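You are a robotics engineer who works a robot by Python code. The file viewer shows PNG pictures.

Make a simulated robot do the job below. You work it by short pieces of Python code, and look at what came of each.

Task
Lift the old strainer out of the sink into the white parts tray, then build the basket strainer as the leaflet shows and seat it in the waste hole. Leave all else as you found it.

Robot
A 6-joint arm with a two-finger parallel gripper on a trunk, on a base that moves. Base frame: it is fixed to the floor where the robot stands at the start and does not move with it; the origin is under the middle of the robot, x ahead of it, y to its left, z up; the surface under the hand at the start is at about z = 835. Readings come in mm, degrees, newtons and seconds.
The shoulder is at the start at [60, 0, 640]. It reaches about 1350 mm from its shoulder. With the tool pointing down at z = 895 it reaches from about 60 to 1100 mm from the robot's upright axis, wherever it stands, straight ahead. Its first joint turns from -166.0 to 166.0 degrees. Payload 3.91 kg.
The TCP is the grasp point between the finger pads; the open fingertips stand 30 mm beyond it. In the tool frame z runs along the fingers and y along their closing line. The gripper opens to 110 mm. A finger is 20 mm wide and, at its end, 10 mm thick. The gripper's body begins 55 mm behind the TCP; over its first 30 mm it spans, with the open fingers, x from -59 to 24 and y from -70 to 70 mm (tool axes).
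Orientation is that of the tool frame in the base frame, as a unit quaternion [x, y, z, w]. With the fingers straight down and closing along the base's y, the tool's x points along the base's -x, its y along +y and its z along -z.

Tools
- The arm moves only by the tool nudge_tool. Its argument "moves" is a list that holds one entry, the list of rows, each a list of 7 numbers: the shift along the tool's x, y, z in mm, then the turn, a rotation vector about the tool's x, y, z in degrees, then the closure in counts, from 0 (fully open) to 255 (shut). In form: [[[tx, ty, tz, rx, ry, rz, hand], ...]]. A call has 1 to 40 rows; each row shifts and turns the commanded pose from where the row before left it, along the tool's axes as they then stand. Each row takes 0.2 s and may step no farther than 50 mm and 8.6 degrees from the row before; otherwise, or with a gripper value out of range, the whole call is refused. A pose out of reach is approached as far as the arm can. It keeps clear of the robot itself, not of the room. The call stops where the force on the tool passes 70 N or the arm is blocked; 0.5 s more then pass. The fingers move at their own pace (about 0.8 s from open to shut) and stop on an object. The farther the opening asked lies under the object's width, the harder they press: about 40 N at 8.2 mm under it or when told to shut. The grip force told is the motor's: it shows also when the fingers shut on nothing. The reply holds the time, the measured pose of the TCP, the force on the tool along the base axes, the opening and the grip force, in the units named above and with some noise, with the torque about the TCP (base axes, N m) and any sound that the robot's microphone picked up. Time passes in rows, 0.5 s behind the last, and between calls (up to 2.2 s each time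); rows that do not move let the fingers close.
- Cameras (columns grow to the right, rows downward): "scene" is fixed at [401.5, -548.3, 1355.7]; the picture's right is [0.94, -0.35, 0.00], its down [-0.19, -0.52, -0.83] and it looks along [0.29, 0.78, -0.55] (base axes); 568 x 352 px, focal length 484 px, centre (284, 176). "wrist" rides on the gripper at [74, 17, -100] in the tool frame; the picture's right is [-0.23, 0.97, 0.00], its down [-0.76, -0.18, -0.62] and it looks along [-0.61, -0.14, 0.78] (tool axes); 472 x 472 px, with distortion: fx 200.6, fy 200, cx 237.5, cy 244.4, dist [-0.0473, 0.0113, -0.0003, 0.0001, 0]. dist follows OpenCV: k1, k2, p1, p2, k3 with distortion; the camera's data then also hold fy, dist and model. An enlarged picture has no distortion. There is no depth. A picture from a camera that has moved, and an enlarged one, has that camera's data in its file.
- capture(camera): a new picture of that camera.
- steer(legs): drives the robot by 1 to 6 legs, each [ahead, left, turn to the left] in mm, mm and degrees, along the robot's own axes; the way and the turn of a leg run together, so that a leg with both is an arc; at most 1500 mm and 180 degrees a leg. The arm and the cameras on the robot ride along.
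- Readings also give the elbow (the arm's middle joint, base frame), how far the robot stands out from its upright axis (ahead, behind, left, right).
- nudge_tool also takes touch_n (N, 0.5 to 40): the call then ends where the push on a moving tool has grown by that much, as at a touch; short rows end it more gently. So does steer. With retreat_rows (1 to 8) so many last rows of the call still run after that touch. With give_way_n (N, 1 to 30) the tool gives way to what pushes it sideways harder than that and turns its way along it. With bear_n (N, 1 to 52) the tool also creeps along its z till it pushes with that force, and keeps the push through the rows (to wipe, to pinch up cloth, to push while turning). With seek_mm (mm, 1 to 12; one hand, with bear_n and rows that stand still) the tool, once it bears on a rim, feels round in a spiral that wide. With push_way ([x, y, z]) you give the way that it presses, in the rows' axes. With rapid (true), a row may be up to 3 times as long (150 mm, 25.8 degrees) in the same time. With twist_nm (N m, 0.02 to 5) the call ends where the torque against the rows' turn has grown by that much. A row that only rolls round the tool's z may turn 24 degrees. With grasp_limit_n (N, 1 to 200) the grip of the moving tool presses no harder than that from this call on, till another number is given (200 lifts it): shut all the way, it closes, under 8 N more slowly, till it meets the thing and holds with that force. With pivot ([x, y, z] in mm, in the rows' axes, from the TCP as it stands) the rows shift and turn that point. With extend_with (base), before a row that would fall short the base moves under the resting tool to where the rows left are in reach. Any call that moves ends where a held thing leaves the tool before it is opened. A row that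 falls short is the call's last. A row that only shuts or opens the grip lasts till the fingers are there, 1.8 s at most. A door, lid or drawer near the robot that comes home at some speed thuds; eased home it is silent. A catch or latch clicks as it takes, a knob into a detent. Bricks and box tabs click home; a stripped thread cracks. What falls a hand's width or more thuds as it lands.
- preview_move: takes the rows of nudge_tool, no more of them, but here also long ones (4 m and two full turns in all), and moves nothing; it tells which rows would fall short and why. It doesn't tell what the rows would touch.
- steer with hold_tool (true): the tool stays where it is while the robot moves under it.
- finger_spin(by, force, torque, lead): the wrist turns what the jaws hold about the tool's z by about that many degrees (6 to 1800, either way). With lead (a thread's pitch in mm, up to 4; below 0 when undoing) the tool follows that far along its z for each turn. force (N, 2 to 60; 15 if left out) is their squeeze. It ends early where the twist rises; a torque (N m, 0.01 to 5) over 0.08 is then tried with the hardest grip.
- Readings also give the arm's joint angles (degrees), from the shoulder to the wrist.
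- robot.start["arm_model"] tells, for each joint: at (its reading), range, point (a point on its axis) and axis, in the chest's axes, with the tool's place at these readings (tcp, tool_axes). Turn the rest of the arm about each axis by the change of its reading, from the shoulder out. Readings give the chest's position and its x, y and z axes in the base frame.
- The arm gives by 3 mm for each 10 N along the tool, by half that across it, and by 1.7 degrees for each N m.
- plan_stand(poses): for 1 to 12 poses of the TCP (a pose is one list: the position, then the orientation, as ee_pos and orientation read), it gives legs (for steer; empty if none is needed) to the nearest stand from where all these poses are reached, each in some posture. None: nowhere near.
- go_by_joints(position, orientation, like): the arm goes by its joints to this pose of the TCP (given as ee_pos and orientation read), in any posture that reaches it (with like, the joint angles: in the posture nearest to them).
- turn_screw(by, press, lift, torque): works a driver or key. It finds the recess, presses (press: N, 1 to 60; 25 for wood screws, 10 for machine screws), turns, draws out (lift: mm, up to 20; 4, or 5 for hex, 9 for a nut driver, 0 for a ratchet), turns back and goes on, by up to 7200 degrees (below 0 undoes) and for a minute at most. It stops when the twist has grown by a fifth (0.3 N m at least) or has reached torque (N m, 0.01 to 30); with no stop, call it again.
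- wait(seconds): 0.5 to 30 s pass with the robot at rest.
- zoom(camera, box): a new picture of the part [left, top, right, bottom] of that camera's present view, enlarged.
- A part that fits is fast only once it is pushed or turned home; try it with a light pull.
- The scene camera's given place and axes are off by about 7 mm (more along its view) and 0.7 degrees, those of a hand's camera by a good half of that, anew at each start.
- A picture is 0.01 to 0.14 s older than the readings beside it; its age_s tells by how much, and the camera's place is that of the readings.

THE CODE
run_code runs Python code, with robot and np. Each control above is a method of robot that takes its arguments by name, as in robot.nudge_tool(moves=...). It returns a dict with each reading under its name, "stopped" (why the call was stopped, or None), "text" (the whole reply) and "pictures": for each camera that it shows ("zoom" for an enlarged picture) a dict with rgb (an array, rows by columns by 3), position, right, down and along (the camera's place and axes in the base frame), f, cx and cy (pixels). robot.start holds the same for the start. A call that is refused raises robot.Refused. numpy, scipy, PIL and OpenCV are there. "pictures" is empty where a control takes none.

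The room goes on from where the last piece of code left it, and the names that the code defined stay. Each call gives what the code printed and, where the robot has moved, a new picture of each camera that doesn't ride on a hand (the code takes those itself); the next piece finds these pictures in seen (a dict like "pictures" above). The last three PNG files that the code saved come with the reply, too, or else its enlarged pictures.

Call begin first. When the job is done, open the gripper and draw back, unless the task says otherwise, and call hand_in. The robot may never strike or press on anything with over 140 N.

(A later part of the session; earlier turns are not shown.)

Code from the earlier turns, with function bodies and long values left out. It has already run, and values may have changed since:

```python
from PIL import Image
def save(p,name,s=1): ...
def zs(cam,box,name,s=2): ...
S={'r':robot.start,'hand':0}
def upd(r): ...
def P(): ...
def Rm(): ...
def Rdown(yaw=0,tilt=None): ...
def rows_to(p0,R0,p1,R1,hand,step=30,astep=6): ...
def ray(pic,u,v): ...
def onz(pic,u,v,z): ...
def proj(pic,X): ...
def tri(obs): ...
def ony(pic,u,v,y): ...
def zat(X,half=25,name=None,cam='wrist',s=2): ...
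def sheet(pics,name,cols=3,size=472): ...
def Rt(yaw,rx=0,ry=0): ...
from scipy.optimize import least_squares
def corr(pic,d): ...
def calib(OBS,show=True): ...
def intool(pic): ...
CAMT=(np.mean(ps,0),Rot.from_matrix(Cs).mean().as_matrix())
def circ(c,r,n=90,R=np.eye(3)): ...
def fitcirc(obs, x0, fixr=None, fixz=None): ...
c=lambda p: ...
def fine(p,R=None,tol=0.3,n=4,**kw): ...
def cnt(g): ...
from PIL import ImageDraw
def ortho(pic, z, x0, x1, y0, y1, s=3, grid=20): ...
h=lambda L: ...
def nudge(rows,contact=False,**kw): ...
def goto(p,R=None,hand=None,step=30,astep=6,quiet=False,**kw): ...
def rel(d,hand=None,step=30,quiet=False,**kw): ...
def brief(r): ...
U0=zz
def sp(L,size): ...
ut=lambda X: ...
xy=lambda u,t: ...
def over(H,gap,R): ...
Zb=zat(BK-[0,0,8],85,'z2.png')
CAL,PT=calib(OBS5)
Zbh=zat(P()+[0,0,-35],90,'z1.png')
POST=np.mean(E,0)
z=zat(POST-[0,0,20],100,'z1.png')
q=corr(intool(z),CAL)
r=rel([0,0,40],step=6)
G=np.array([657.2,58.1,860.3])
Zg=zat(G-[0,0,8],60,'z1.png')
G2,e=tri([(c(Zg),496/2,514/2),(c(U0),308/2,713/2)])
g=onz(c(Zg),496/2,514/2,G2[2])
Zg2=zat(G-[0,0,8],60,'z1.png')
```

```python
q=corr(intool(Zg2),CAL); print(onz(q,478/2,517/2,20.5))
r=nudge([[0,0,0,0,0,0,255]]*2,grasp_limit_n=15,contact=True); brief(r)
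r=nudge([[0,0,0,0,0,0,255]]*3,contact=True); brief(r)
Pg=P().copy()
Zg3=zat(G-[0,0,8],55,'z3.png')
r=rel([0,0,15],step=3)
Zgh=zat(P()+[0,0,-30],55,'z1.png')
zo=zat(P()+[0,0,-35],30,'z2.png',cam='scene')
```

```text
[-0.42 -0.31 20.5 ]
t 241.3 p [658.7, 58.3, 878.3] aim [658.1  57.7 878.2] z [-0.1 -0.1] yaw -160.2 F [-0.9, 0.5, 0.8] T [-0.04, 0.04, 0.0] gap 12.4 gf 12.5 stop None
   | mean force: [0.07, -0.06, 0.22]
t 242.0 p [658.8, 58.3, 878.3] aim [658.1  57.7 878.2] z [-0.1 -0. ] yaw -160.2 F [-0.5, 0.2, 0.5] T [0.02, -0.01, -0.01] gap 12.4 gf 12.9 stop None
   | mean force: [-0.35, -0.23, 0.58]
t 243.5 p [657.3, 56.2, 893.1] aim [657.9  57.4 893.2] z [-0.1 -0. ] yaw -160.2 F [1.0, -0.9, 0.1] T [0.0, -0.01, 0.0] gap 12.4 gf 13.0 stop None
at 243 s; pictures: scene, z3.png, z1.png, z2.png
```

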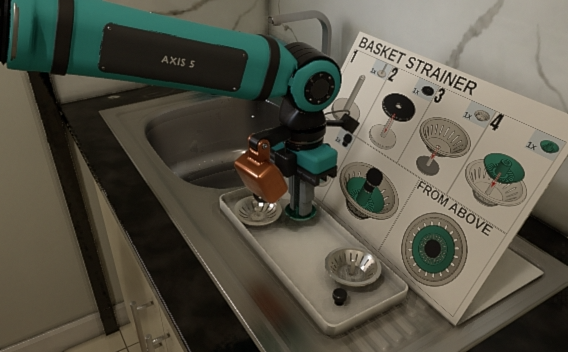

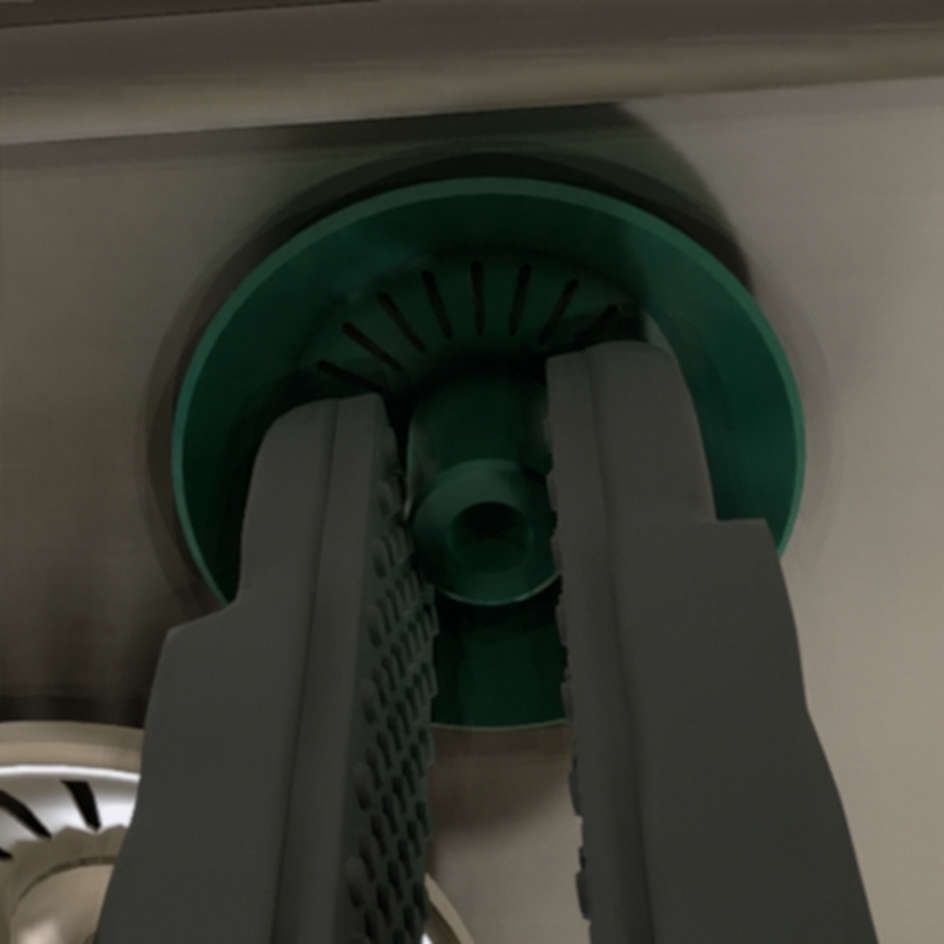

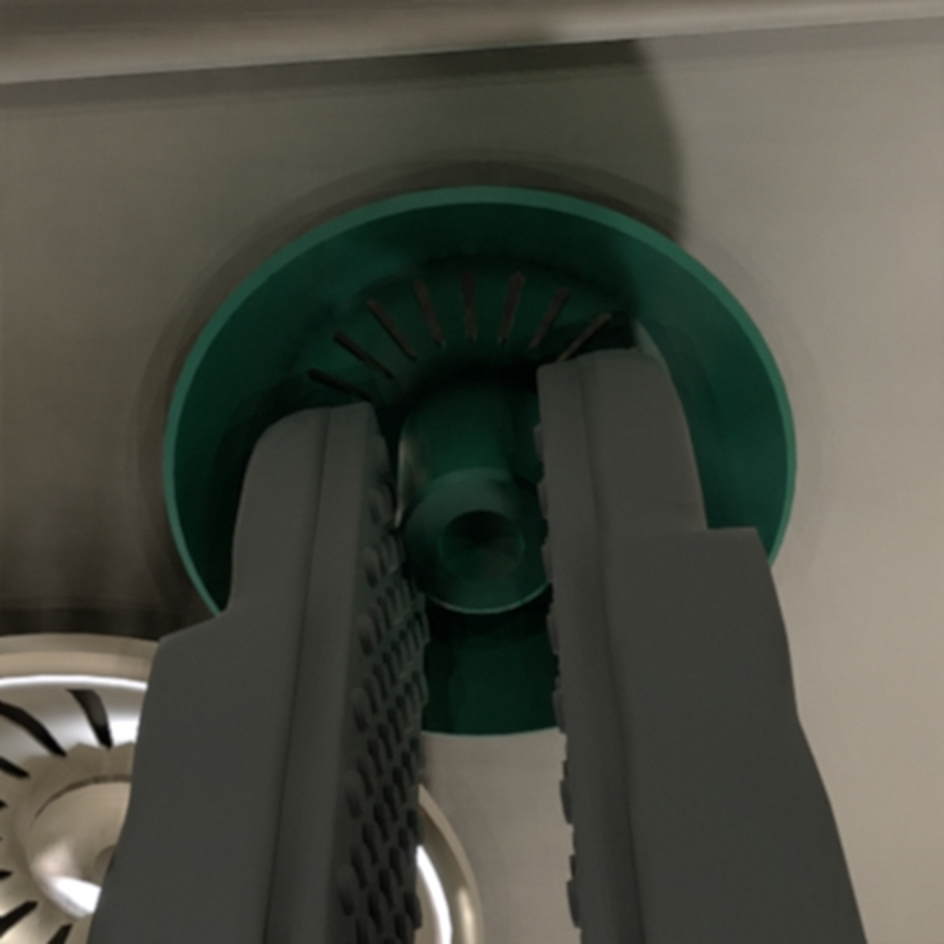

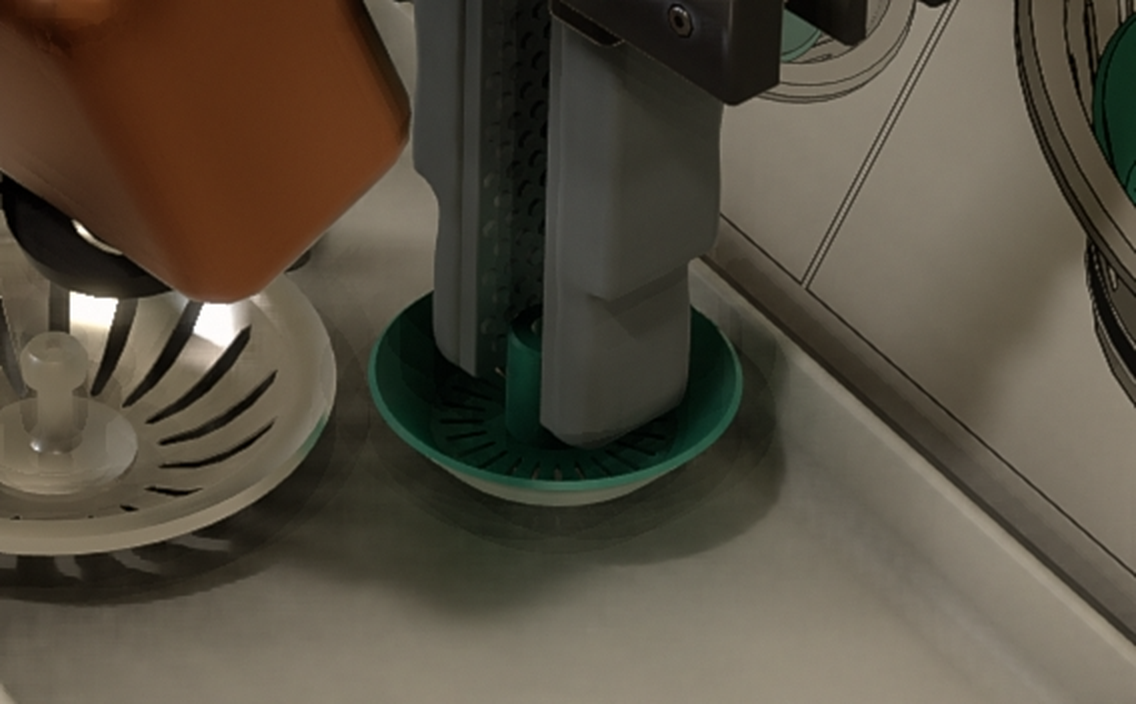

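```python
q=corr(intool(Zgh),CAL)
for zt in (27.5,28.3,29): print(zt,fitcirc([(q,h([(164,465),(795,455),(480,188),(490,735),(218,615),(770,568)]))],[0,0,28,26.8],fixz=zt),onz(q,482/2,545/2,zt-8.5))
rel([0,0,45],step=10)
W3=[]
for yaw in (-80,-160):
    R=Rdown(yaw)
    if yaw==-80: goto([660,-60,940],Rdown(-120),step=20,quiet=True)
    goto(POST-R[:,0]*45+[0,0,56],R,step=15); upd(robot.wait(seconds=0.5))
    W3.append(zat(POST-[0,0,8],78))
    W3.append(zat(POST-[0,0,8],39))
sheet(W3,'z1.png',2,700)
```

```text
27.5 (array([ 0.32,  0.02, 28.  , 26.61]), array([ 0.02, -0.04,  0.02,  0.03, -0.05,  0.02])) [ 0.6  0.2 19. ]
28.3 (array([-0.15, -0.08, 28.  , 26.78]), array([ 0.02, -0.04,  0.02,  0.03, -0.05,  0.02])) [ 0.08  0.1  19.8 ]
29 (array([-0.57, -0.17, 28.  , 26.93]), array([ 0.02, -0.04,  0.02,  0.03, -0.05,  0.02])) [-0.36  0.   20.5 ]
t 245.0 p [657.9, 56.8, 938.3] aim [657.9  57.3 938.2] z [-0.1 -0. ] yaw -160.2 F [0.7, 0.2, -0.7] T [0.01, 0.01, -0.04] gap 12.4 gf 12.6 stop None
t 248.9 p [686.7, -136.3, 932.1] aim [ 686.7 -136.7  931.5] z [0.1 0.3] yaw -79.9 F [0.3, 0.3, 0.3] T [0.01, 0.01, -0.01] gap 12.4 gf 12.8 stop None
t 252.8 p [637.2, -107.1, 931.8] aim [ 636.7 -107.7  931.4] z [0.2 0. ] yaw -159.7 F [0.0, 0.0, -0.5] T [0.02, -0.01, -0.01] gap 12.4 gf 12.6 stop None
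at 253 s; pictures: scene, z1.png
```

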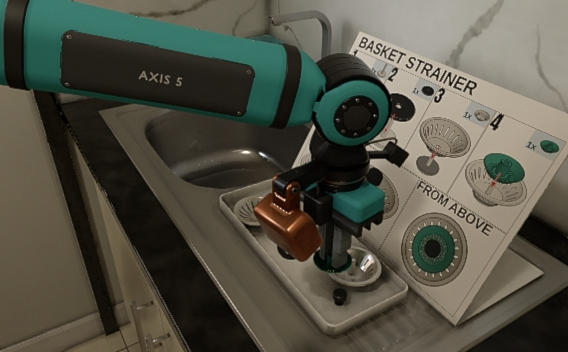

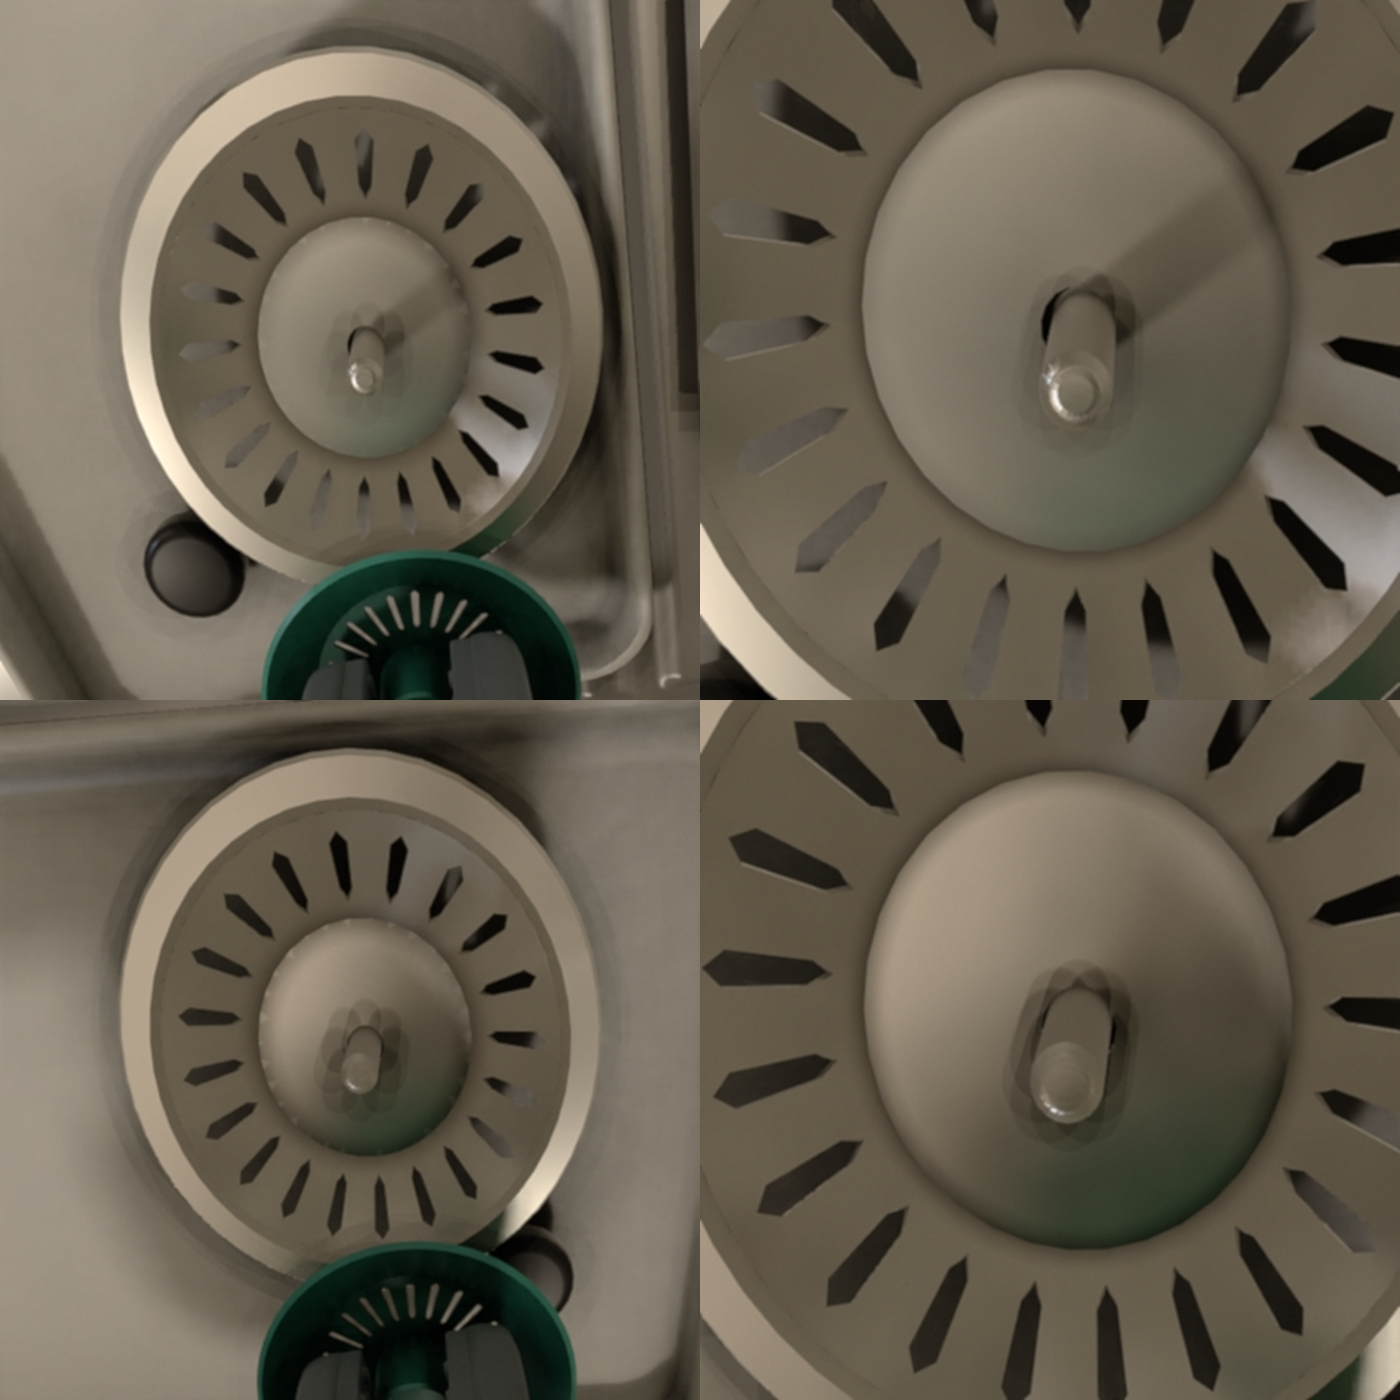

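```python
tp=sp([(1075,390),(1066,1085)],700)
E=[onz(c(W3[1]),*tp[0],875.3),onz(c(W3[3]),*tp[1],875.3)];print(E)
rimA=sp([(120,325),(602,325),(355,47),(190,125),(530,125),(190,510)],700); rimB=sp([(120,1020),(599,1025),(350,749),(185,832),(528,830),(200,1215)],700)
print(fitcirc([(c(W3[0]),rimA)],[679,-92,865,41],fixr=41.1));print(fitcirc([(c(W3[2]),rimB)],[679,-92,865,41],fixr=41.1))
print(fitcirc([(c(W3[1]),sp([(863,310),(1289,320),(1070,69),(1080,551)],700))],[679,-92,847,20],fixz=846.5),fitcirc([(c(W3[3]),sp([(865,1005),(1292,1015),(1070,771),(1085,1249)],700))],[679,-92,847,20],fixz=846.5))
POST=np.mean(E,0); print(POST)
H=np.array([-0.15,-0.05,39.6]); R=Rdown(-160)
goto(over(H,14,R),R,step=10)
goto(over(H,3,R),R,step=3,touch_n=5)
r=nudge([[0,0,0,0,0,0,255]]*3); brief(r)
print('tip in tool',Rm().T@(POST-P()))
z=zat(POST-[0,0,5],80,'z1.png'); print(proj(c(z),[POST])*2)
zo=zat(POST,36,'z2.png',cam='scene')
```

```text
[array([679.98, -92.4 , 875.3 ]), array([679.46, -92.87, 875.3 ])]
(array([679.43, -93.03, 865.43,  41.  ]), array([-0.21, -0.45,  0.14, -0.3 ,  0.5 ,  0.31]))
(array([678.55, -92.92, 864.  ,  41.  ]), array([-0.06, -0.26,  0.16, -0.27,  0.26,  0.16]))
(array([678.93, -92.89, 847.8 ,  20.02]), array([-0.06, -0.06,  0.06,  0.06])) (array([678.27, -93.01, 847.13,  20.1 ]), array([-0.02, -0.02,  0.02,  0.02]))
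[679.72 -92.64 875.3 ]
t 254.8 p [680.2, -93.7, 929.1] aim [679.9 -92.8 928.9] z [ 0.  -0.1] yaw -160.2 F [0.9, 0.2, 0.1] T [0.02, 0.05, 0.03] gap 12.4 gf 13.0 stop None
t 256.0 p [679.9, -92.1, 918.0] aim [679.9 -92.5 917.9] z [ 0.  -0.1] yaw -160.2 F [0.4, -0.1, -0.1] T [0.02, -0.02, 0.0] gap 12.4 gf 12.2 stop None
t 256.7 p [679.9, -92.1, 918.0] aim [679.9 -92.4 917.9] z [ 0.1 -0.1] yaw -160.2 F [-0.1, 0.8, -0.4] T [0.0, 0.03, -0.03] gap 12.4 gf 12.4 stop None
   | mean force: [-0.07, 0.14, -0.2]
tip in tool [-0.42  0.35 42.7 ]
[[481.13 506.15]]
at 257 s; pictures: scene, z1.png, z2.png
```

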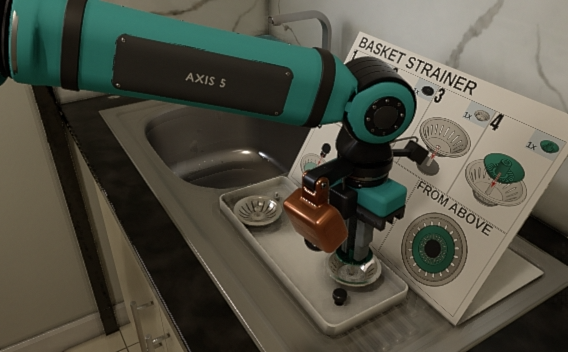

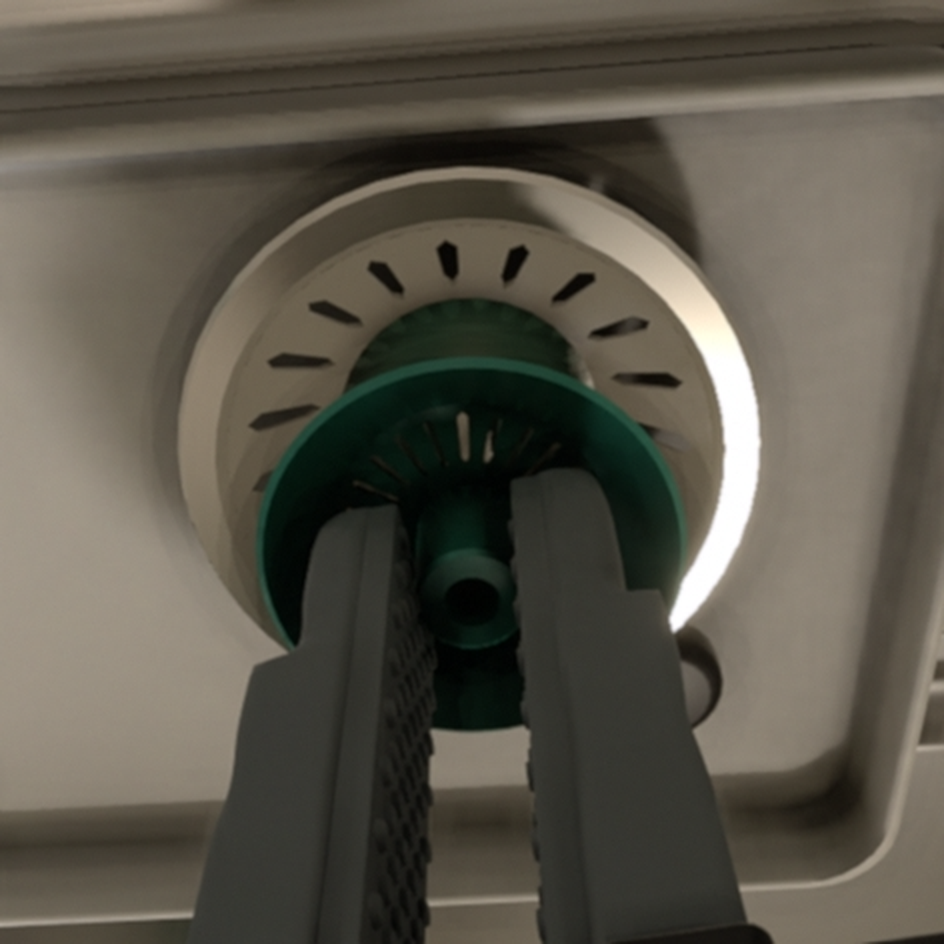

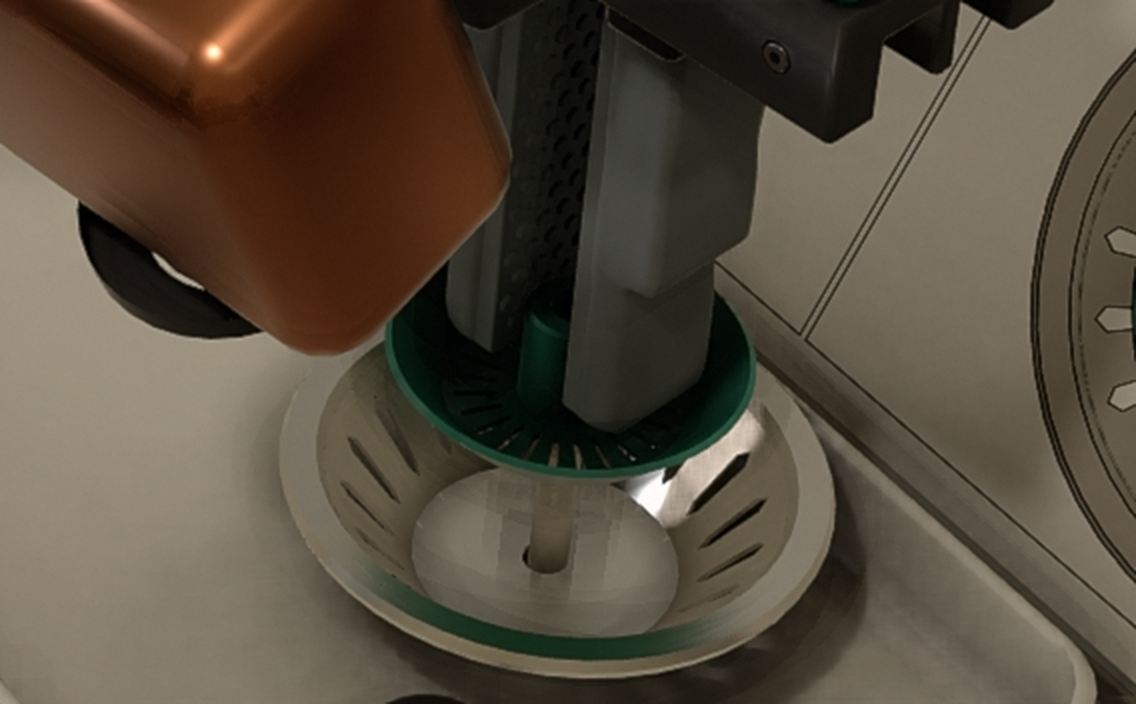

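```python
pts=h([(178,445),(761,440),(470,167),(250,265),(690,265),(225,580),(720,570)])
f=fitcirc([(c(z),pts)],[679,-92,865,41],fixz=864.7);print(f)
print(fitcirc([(c(z),pts)],[679,-92,865,41],fixr=41.1))
tipw=np.r_[f[0][:2]+[0.85,0.35],875.3]
print('tip in tool',Rm().T@(tipw-P()))
print(fitcirc([(corr(intool(z),CAL),h([(257,550),(688,540),(475,358),(475,730),(290,645)]))],[0,0,28,26.8],fixz=28.3))
```

```text
(array([678.39, -91.27, 865.  ,  40.8 ]), array([ 0.19,  0.16,  0.25, -0.17, -0.3 , -0.13,  0.01]))
(array([677.83, -91.35, 863.61,  41.  ]), array([ 0.19,  0.16,  0.25, -0.18, -0.31, -0.13,  0.01]))
tip in tool [-0.3  -1.43 42.7 ]
(array([-0.09,  0.04, 28.  , 26.79]), array([ 0.01,  0.07, -0.06, -0.07,  0.06]))
at 257 s; pictures: none, as the robot has not moved
```

```python
from scipy.ndimage import map_coordinates, gaussian_filter
def edgefit(pic,c0,r0,z,angs,win=2.5,fixr=False,it=2,show=None):
    g=gaussian_filter(np.asarray(pic['rgb']).astype(float),(0.8,0.8,0))
    x=np.array([c0[0],c0[1],r0],float)
    for k in range(it):
        pts=[];w=win if k==0 else 0.9
        rr=np.linspace(-w,w,int(w*40)+1)
        for a in np.radians(angs):
            d=np.array([np.cos(a),np.sin(a)])
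            X=np.c_[x[:2]+np.outer(x[2]+rr,d),np.full(len(rr),z)]
            uv=proj(pic,X)
            if uv.min()<1 or uv[:,0].max()>g.shape[1]-2 or uv[:,1].max()>g.shape[0]-2: continue
            v=np.stack([map_coordinates(g[...,ch],[uv[:,1],uv[:,0]],order=1) for ch in range(3)],1)
            gr=np.linalg.norm(np.gradient(np.log(v+15),axis=0),axis=1)
            pts.append(X[np.argmax(gr),:2])
        pts=np.array(pts)
        s=least_squares(lambda y:np.hypot(*(pts-y[:2]).T)-(r0 if fixr else y[2]),x,loss='cauchy',f_scale=0.15); x=s.x
        if fixr: x[2]=r0
    if show:
        im=Image.fromarray(np.asarray(pic['rgb']).astype(np.uint8)); im=im.resize((im.width*2,im.height*2),Image.LANCZOS); d=ImageDraw.Draw(im)
        for u,v in proj(pic,np.c_[pts,np.full(len(pts),z)])*2+0.5: d.ellipse([u-1.5,v-1.5,u+1.5,v+1.5],fill=(255,0,0))
        im.save(show)
    return x,float(np.median(np.abs(s.fun)))
A=np.arange(20-115,20+116,4)   # the side that faces the camera
ref=edgefit(c(W3[2]),[678.5,-92.9],41.2,864.5,A,show='z3.png');print(ref)
OFF=np.array(E[1][:2])-ref[0][:2]; print(OFF)
def tiptool(show=None):
    z=zat(POST-[0,0,5],80)
    f=edgefit(c(z),[678.5,-92],41.0,864.5,A,show=show)
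    t=Rm().T@(np.r_[f[0][:2]+OFF,875.3]-P()); print('fit',f,'tip in tool',t); return t
t=tiptool()
r=rel(Rm()@np.array([t[0]-H[0],t[1]-H[1],0]))
r=nudge([[0,0,0,0,0,0,255]]*2); brief(r)
t=tiptool('z1.png')
```

```text
(array([678.96, -92.78,  41.01]), 0.10386048663366054)
[ 0.5  -0.09]
fit (array([678.35, -91.17,  41.21]), 0.11836132348604167) tip in tool [-0.77 -1.24 42.7 ]
t 257.3 p [679.3, -89.7, 916.8] aim [679.  -91.2 917.7] z [ 0.1 -0.1] yaw -160.2 F [0.5, -0.3, 0.3] T [-0.03, -0.02, 0.01] gap 12.4 gf 13.0 stop None
t 257.8 p [679.3, -89.6, 916.7] aim [679.  -90.8 917.5] z [ 0.1 -0.1] yaw -160.2 F [-0.1, 1.3, -0.2] T [0.0, -0.01, -0.03] gap 12.4 gf 12.4 stop None
   | mean force: [0.2, -0.07, 0.01]
fit (array([679.1 , -93.11,  41.16]), 0.10327049932148569) tip in tool [-1.    3.39 41.41]
at 258 s; pictures: scene, z3.png, z1.png
```

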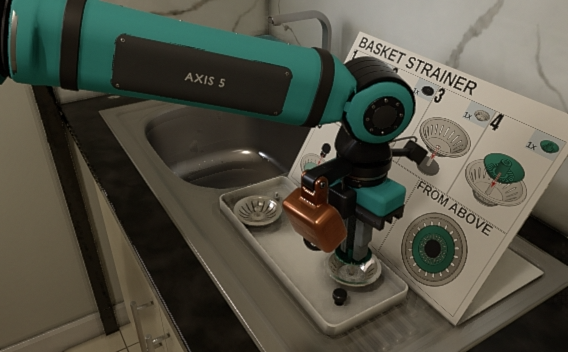

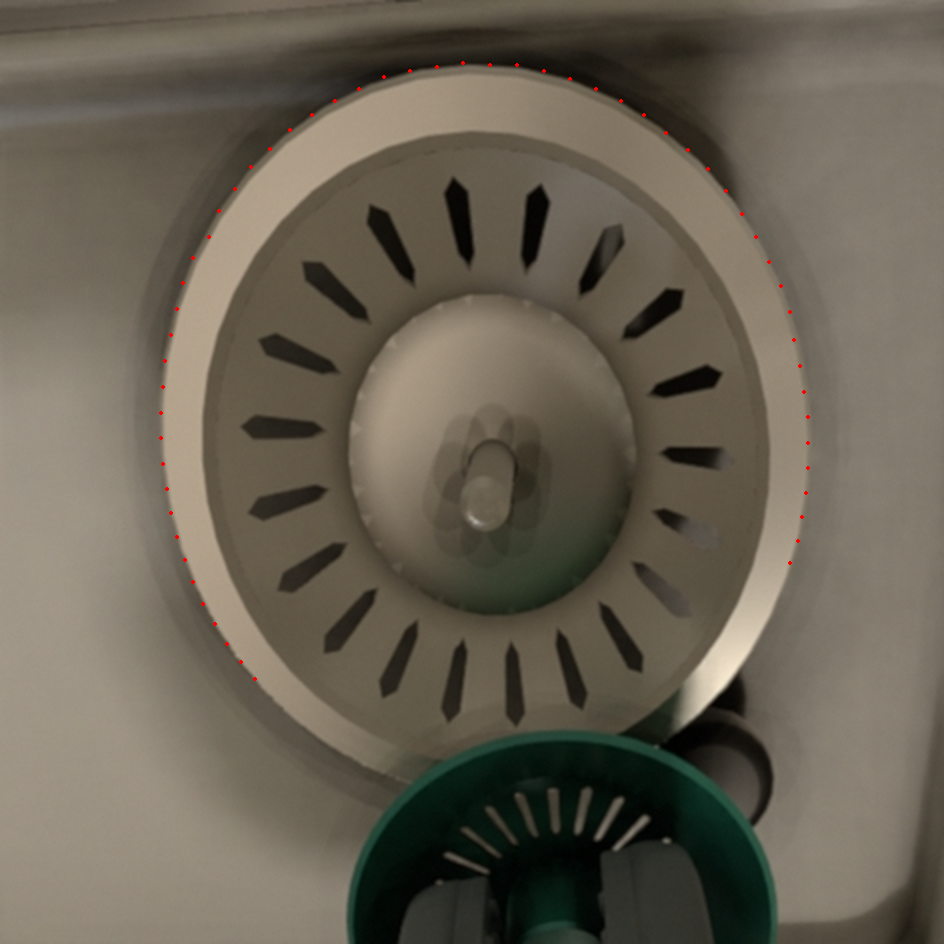

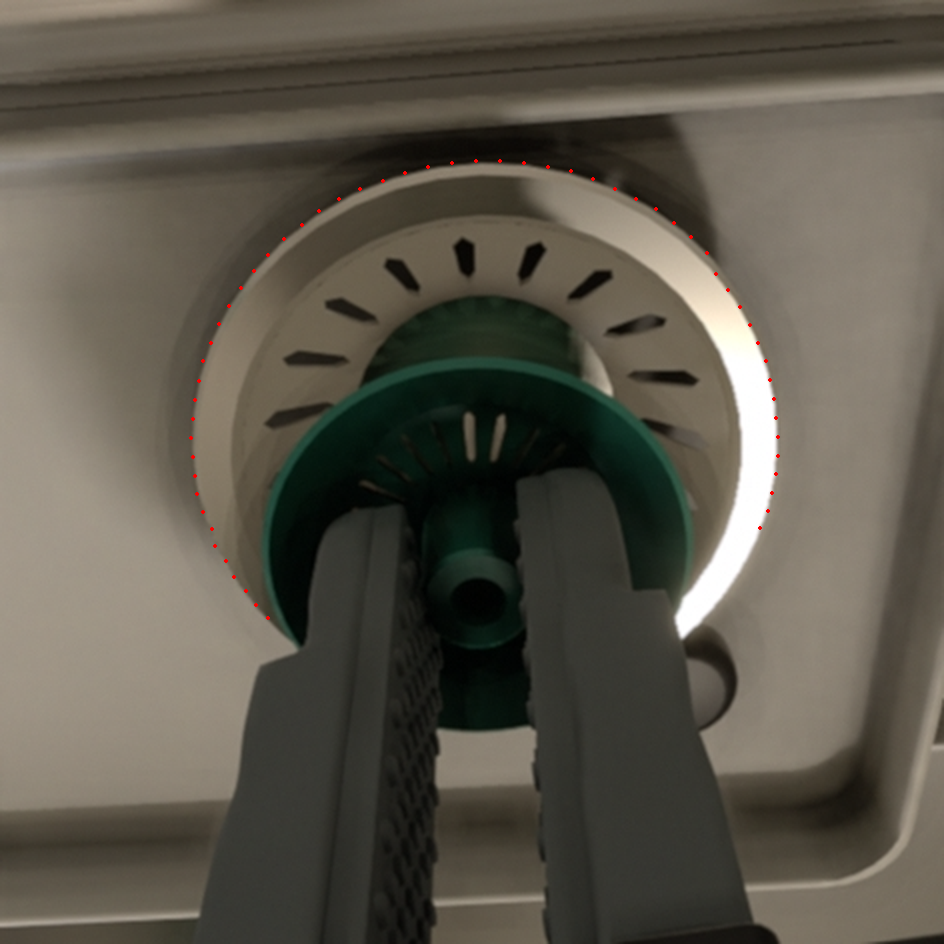

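```python
def toolof(pic):
    C=np.array([pic['right'],pic['down'],pic['along']]).T
    u,_,vt=np.linalg.svd(C@CAMT[1].T);R=u@vt
    return np.array(pic['position'])-R@CAMT[0],R
print(toolof(z)[0],z['tp'])
for w in (W3[0],W3[2],Zg2,Zb): print(toolof(w)[0],w['tp'])
def tiptool(show=None):
    z=zat(POST-[0,0,5],80)
    f=edgefit(c(z),[678.5,-92],41.0,864.5,A,show=show)
    p,R=toolof(z)
    t=R.T@(np.r_[f[0][:2]+OFF,875.3]-p); print('fit',f,'pic pose',p,'P',P(),'tip in tool',t); return t
t=tiptool()
r=upd(robot.wait(seconds=0.5)); brief(r)
t=tiptool()
```

```text
[678.91 -91.32 917.67] [679.9 -92.1 918. ]
[ 686.76 -137.63  931.42] [ 687.6 -137.7  931.4]
[ 637.35 -107.74  931.35] [ 637.  -107.2  931.4]
[658.41  58.85 877.87] [658.6  57.6 879. ]
[660.64 -25.86 914.17] [660.8 -25.9 915.4]
fit (array([679.09, -93.12,  41.18]), 0.088390248412896) pic pose [678.98 -91.9  917.26] P [679.3 -89.6 916.7] tip in tool [ 0.12  1.46 41.96]
t 258.3 p [679.3, -89.7, 916.7] aim [679.  -90.8 917.5] z [ 0.1 -0.1] yaw -160.2 F [0.0, 0.0, 0.3] T [0.0, -0.02, 0.04] gap 12.4 gf 13.0 stop None
   | mean force: [-0.14, 0.21, -0.37]
fit (array([679.08, -93.2 ,  41.19]), 0.11027043753299282) pic pose [678.98 -92.   917.26] P [679.3 -89.7 916.7] tip in tool [ 0.13  1.43 41.96]
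at 258 s; pictures: scene, 448_zoom.png, 451_zoom.png
```

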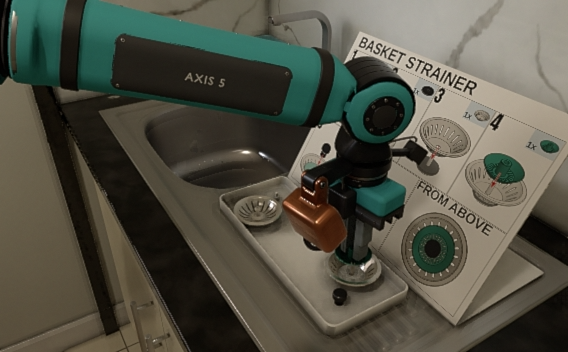

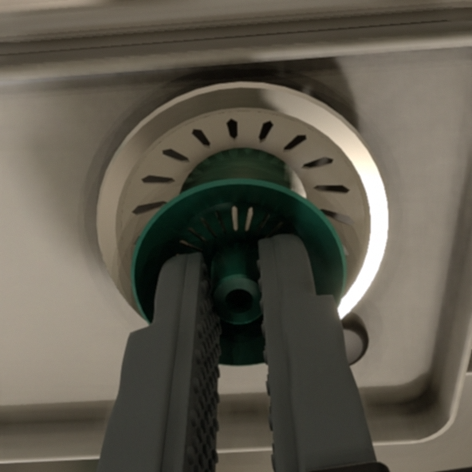

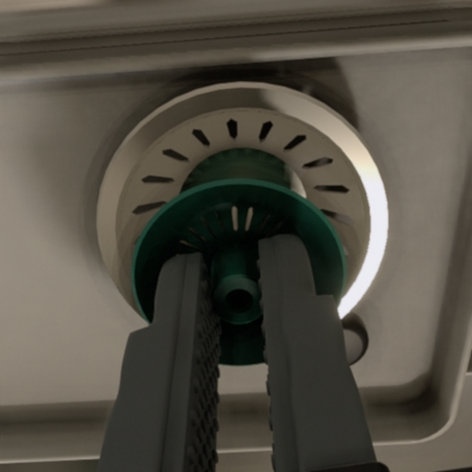

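```python
def step(dx,dy,dz,n=1,hand=None,quiet=False,**kw):
    hnd=S['hand'] if hand is None else hand
    r=nudge([[float(dx)/n,float(dy)/n,float(dz)/n,0,0,0,int(hnd)]]*n,**kw)
    if not quiet: brief(r)
    return r
At=np.arange(-115,116,4)
def tiptool(show=None):
    z=zat(POST-[0,0,5],80,'z2.png')
    f=edgefit(corr(intool(z),CAL),[0,0],41.1,S['cp'][2]-864.5,At,show=show)
    t=f[0][:2]+(S['cR'].T@np.r_[OFF,0])[:2]; print('fit',f,'tip in tool',t); return t
t=tiptool()
step(0,t[1]-0.0,0); step(0,0,0,2)
t=tiptool('z1.png')
```

```text
fit (array([-0.47,  1.15, 41.25]), 0.14261617227077394) tip in tool [-0.03  1.4 ]
t 258.8 p [679.8, -91.9, 917.4] aim [679.6 -92.1 917.5] z [ 0.  -0.1] yaw -160.2 F [0.3, 0.0, 0.0] T [-0.02, 0.01, 0.0] gap 12.4 gf 12.8 stop None
t 259.3 p [679.8, -91.9, 917.5] aim [679.6 -92.1 917.5] z [ 0.1 -0.1] yaw -160.2 F [-0.2, 0.3, 0.1] T [0.01, -0.01, 0.02] gap 12.4 gf 12.4 stop None
   | mean force: [-0.17, 0.04, 0.07]
fit (array([-0.15, -0.18, 41.01]), 0.12829814429421305) tip in tool [0.3  0.08]
at 259 s; pictures: scene, z2.png, z1.png
```

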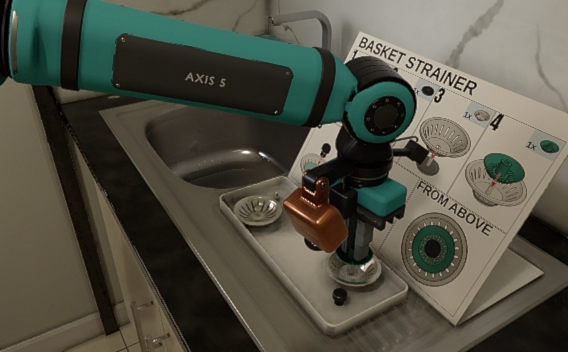

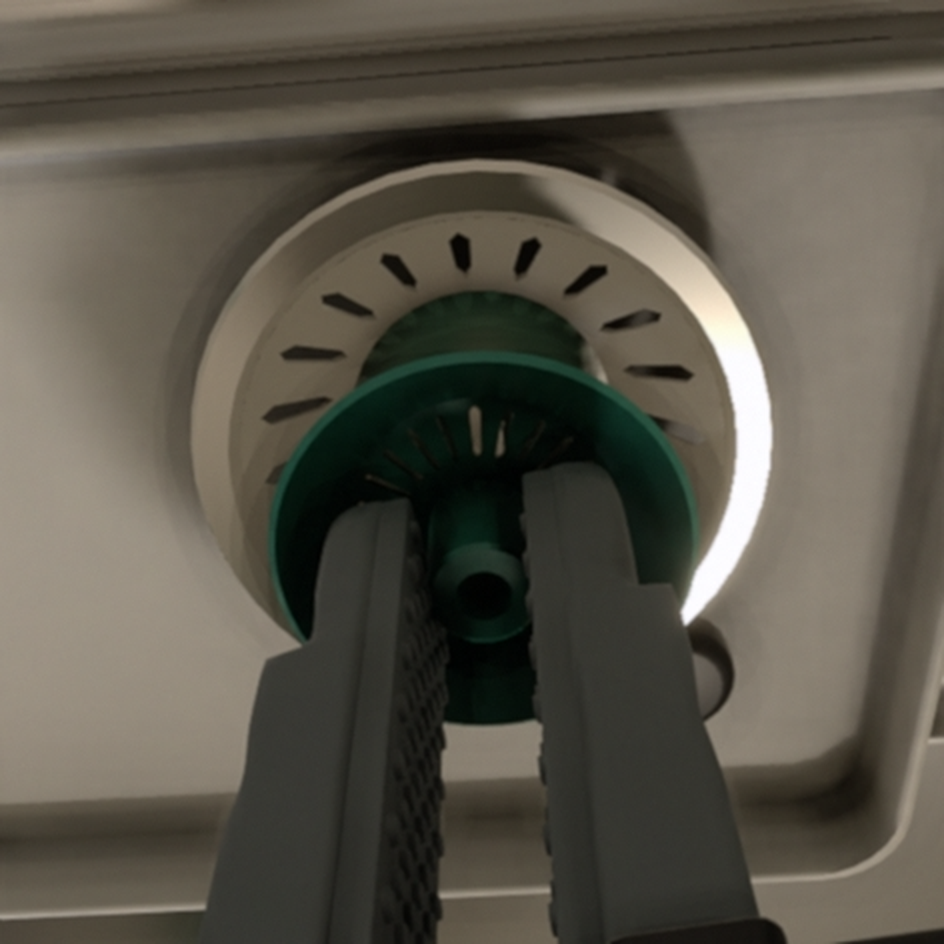

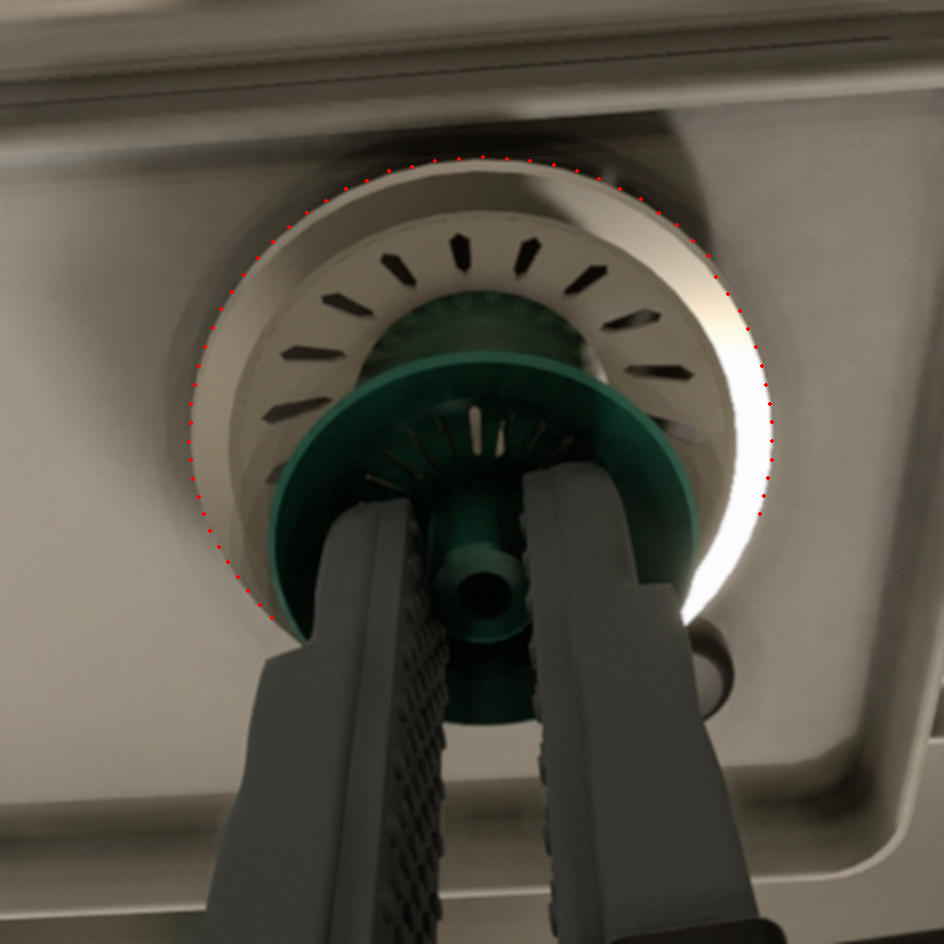

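```python
step(0.3,0,0,quiet=True)
r=step(0,0,10,10,touch_n=4)
t=tiptool()
zo=zat(POST,36,'z1.png',cam='scene')
```

```text
t 262.1 p [679.6, -92.0, 907.4] aim [679.8 -92.  907.5] z [ 0.  -0.1] yaw -160.2 F [0.3, 0.4, -0.1] T [-0.02, 0.05, 0.02] gap 12.4 gf 12.6 stop None
fit (array([-0.62, -0.04, 41.23]), 0.14193833213301588) tip in tool [-0.18  0.22]
at 262 s; pictures: scene, z2.png, z1.png
```

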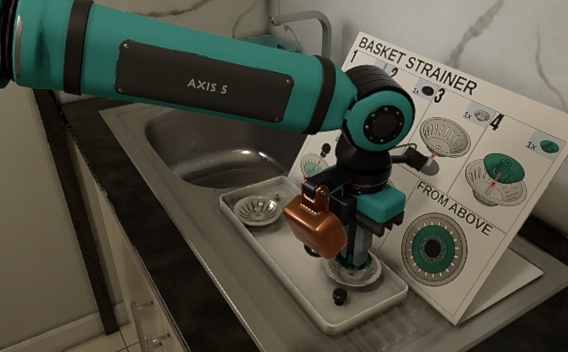

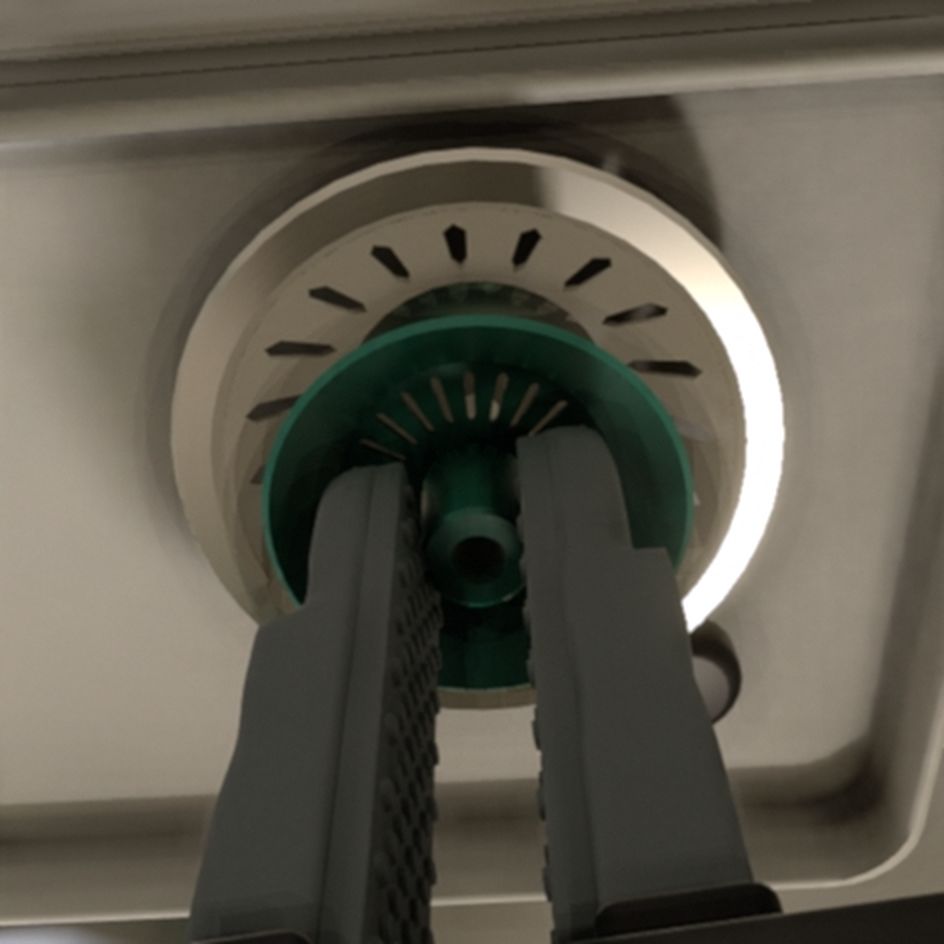

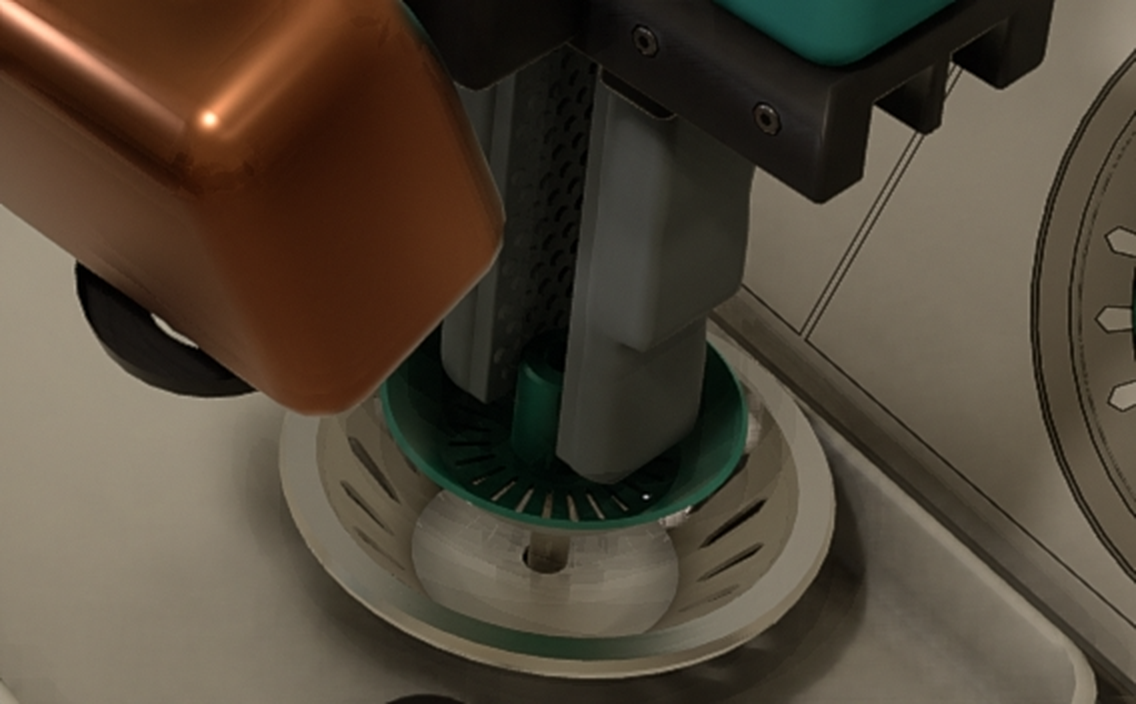

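```python
r=step(0,0,16,8,touch_n=5)
if not r['stopped']:
    r=step(0,0,9,9,touch_n=4)
r=step(0,0,0,3,contact=True)
z=zat(POST-[0,0,10],70,'z2.png')
print(edgefit(corr(intool(z),CAL),[0,0],26.8,28.3,At))
zo=zat(POST-[0,0,10],36,'z1.png',cam='scene')
```

```text
t 264.2 p [679.1, -93.6, 890.5] aim [679.7 -92.3 891.3] z [ 0.1 -0.1] yaw -160.2 F [-0.5, 0.2, -0.9] T [0.02, 0.0, -0.04] gap 12.4 gf 12.8 stop None
t 266.5 p [680.2, -91.0, 886.9] aim [680.  -91.7 886.9] z [ 0.  -0.1] yaw -160.2 F [0.7, -1.0, 0.7] T [-0.01, -0.01, 0.0] gap 12.4 gf 13.0 stop stopped in row 9: the force on the tool changed by as much as was asked; the commanded pose now lies on the row's line, as far along as the tool got
   | stopped in row 9: the force on the tool changed by as much as was asked; the commanded pose now lies on the row's line, as far along as the tool got
t 267.2 p [680.1, -91.0, 886.9] aim [680.  -91.7 886.9] z [ 0.1 -0.1] yaw -160.2 F [0.1, -0.6, 0.5] T [-0.04, -0.02, 0.02] gap 12.4 gf 13.0 stop None
   | mean force: [0.23, -0.16, 0.37]
(array([ 0.03, -0.1 , 26.7 ]), 0.0671125668623791)
at 267 s; pictures: scene, z2.png, z1.png
```

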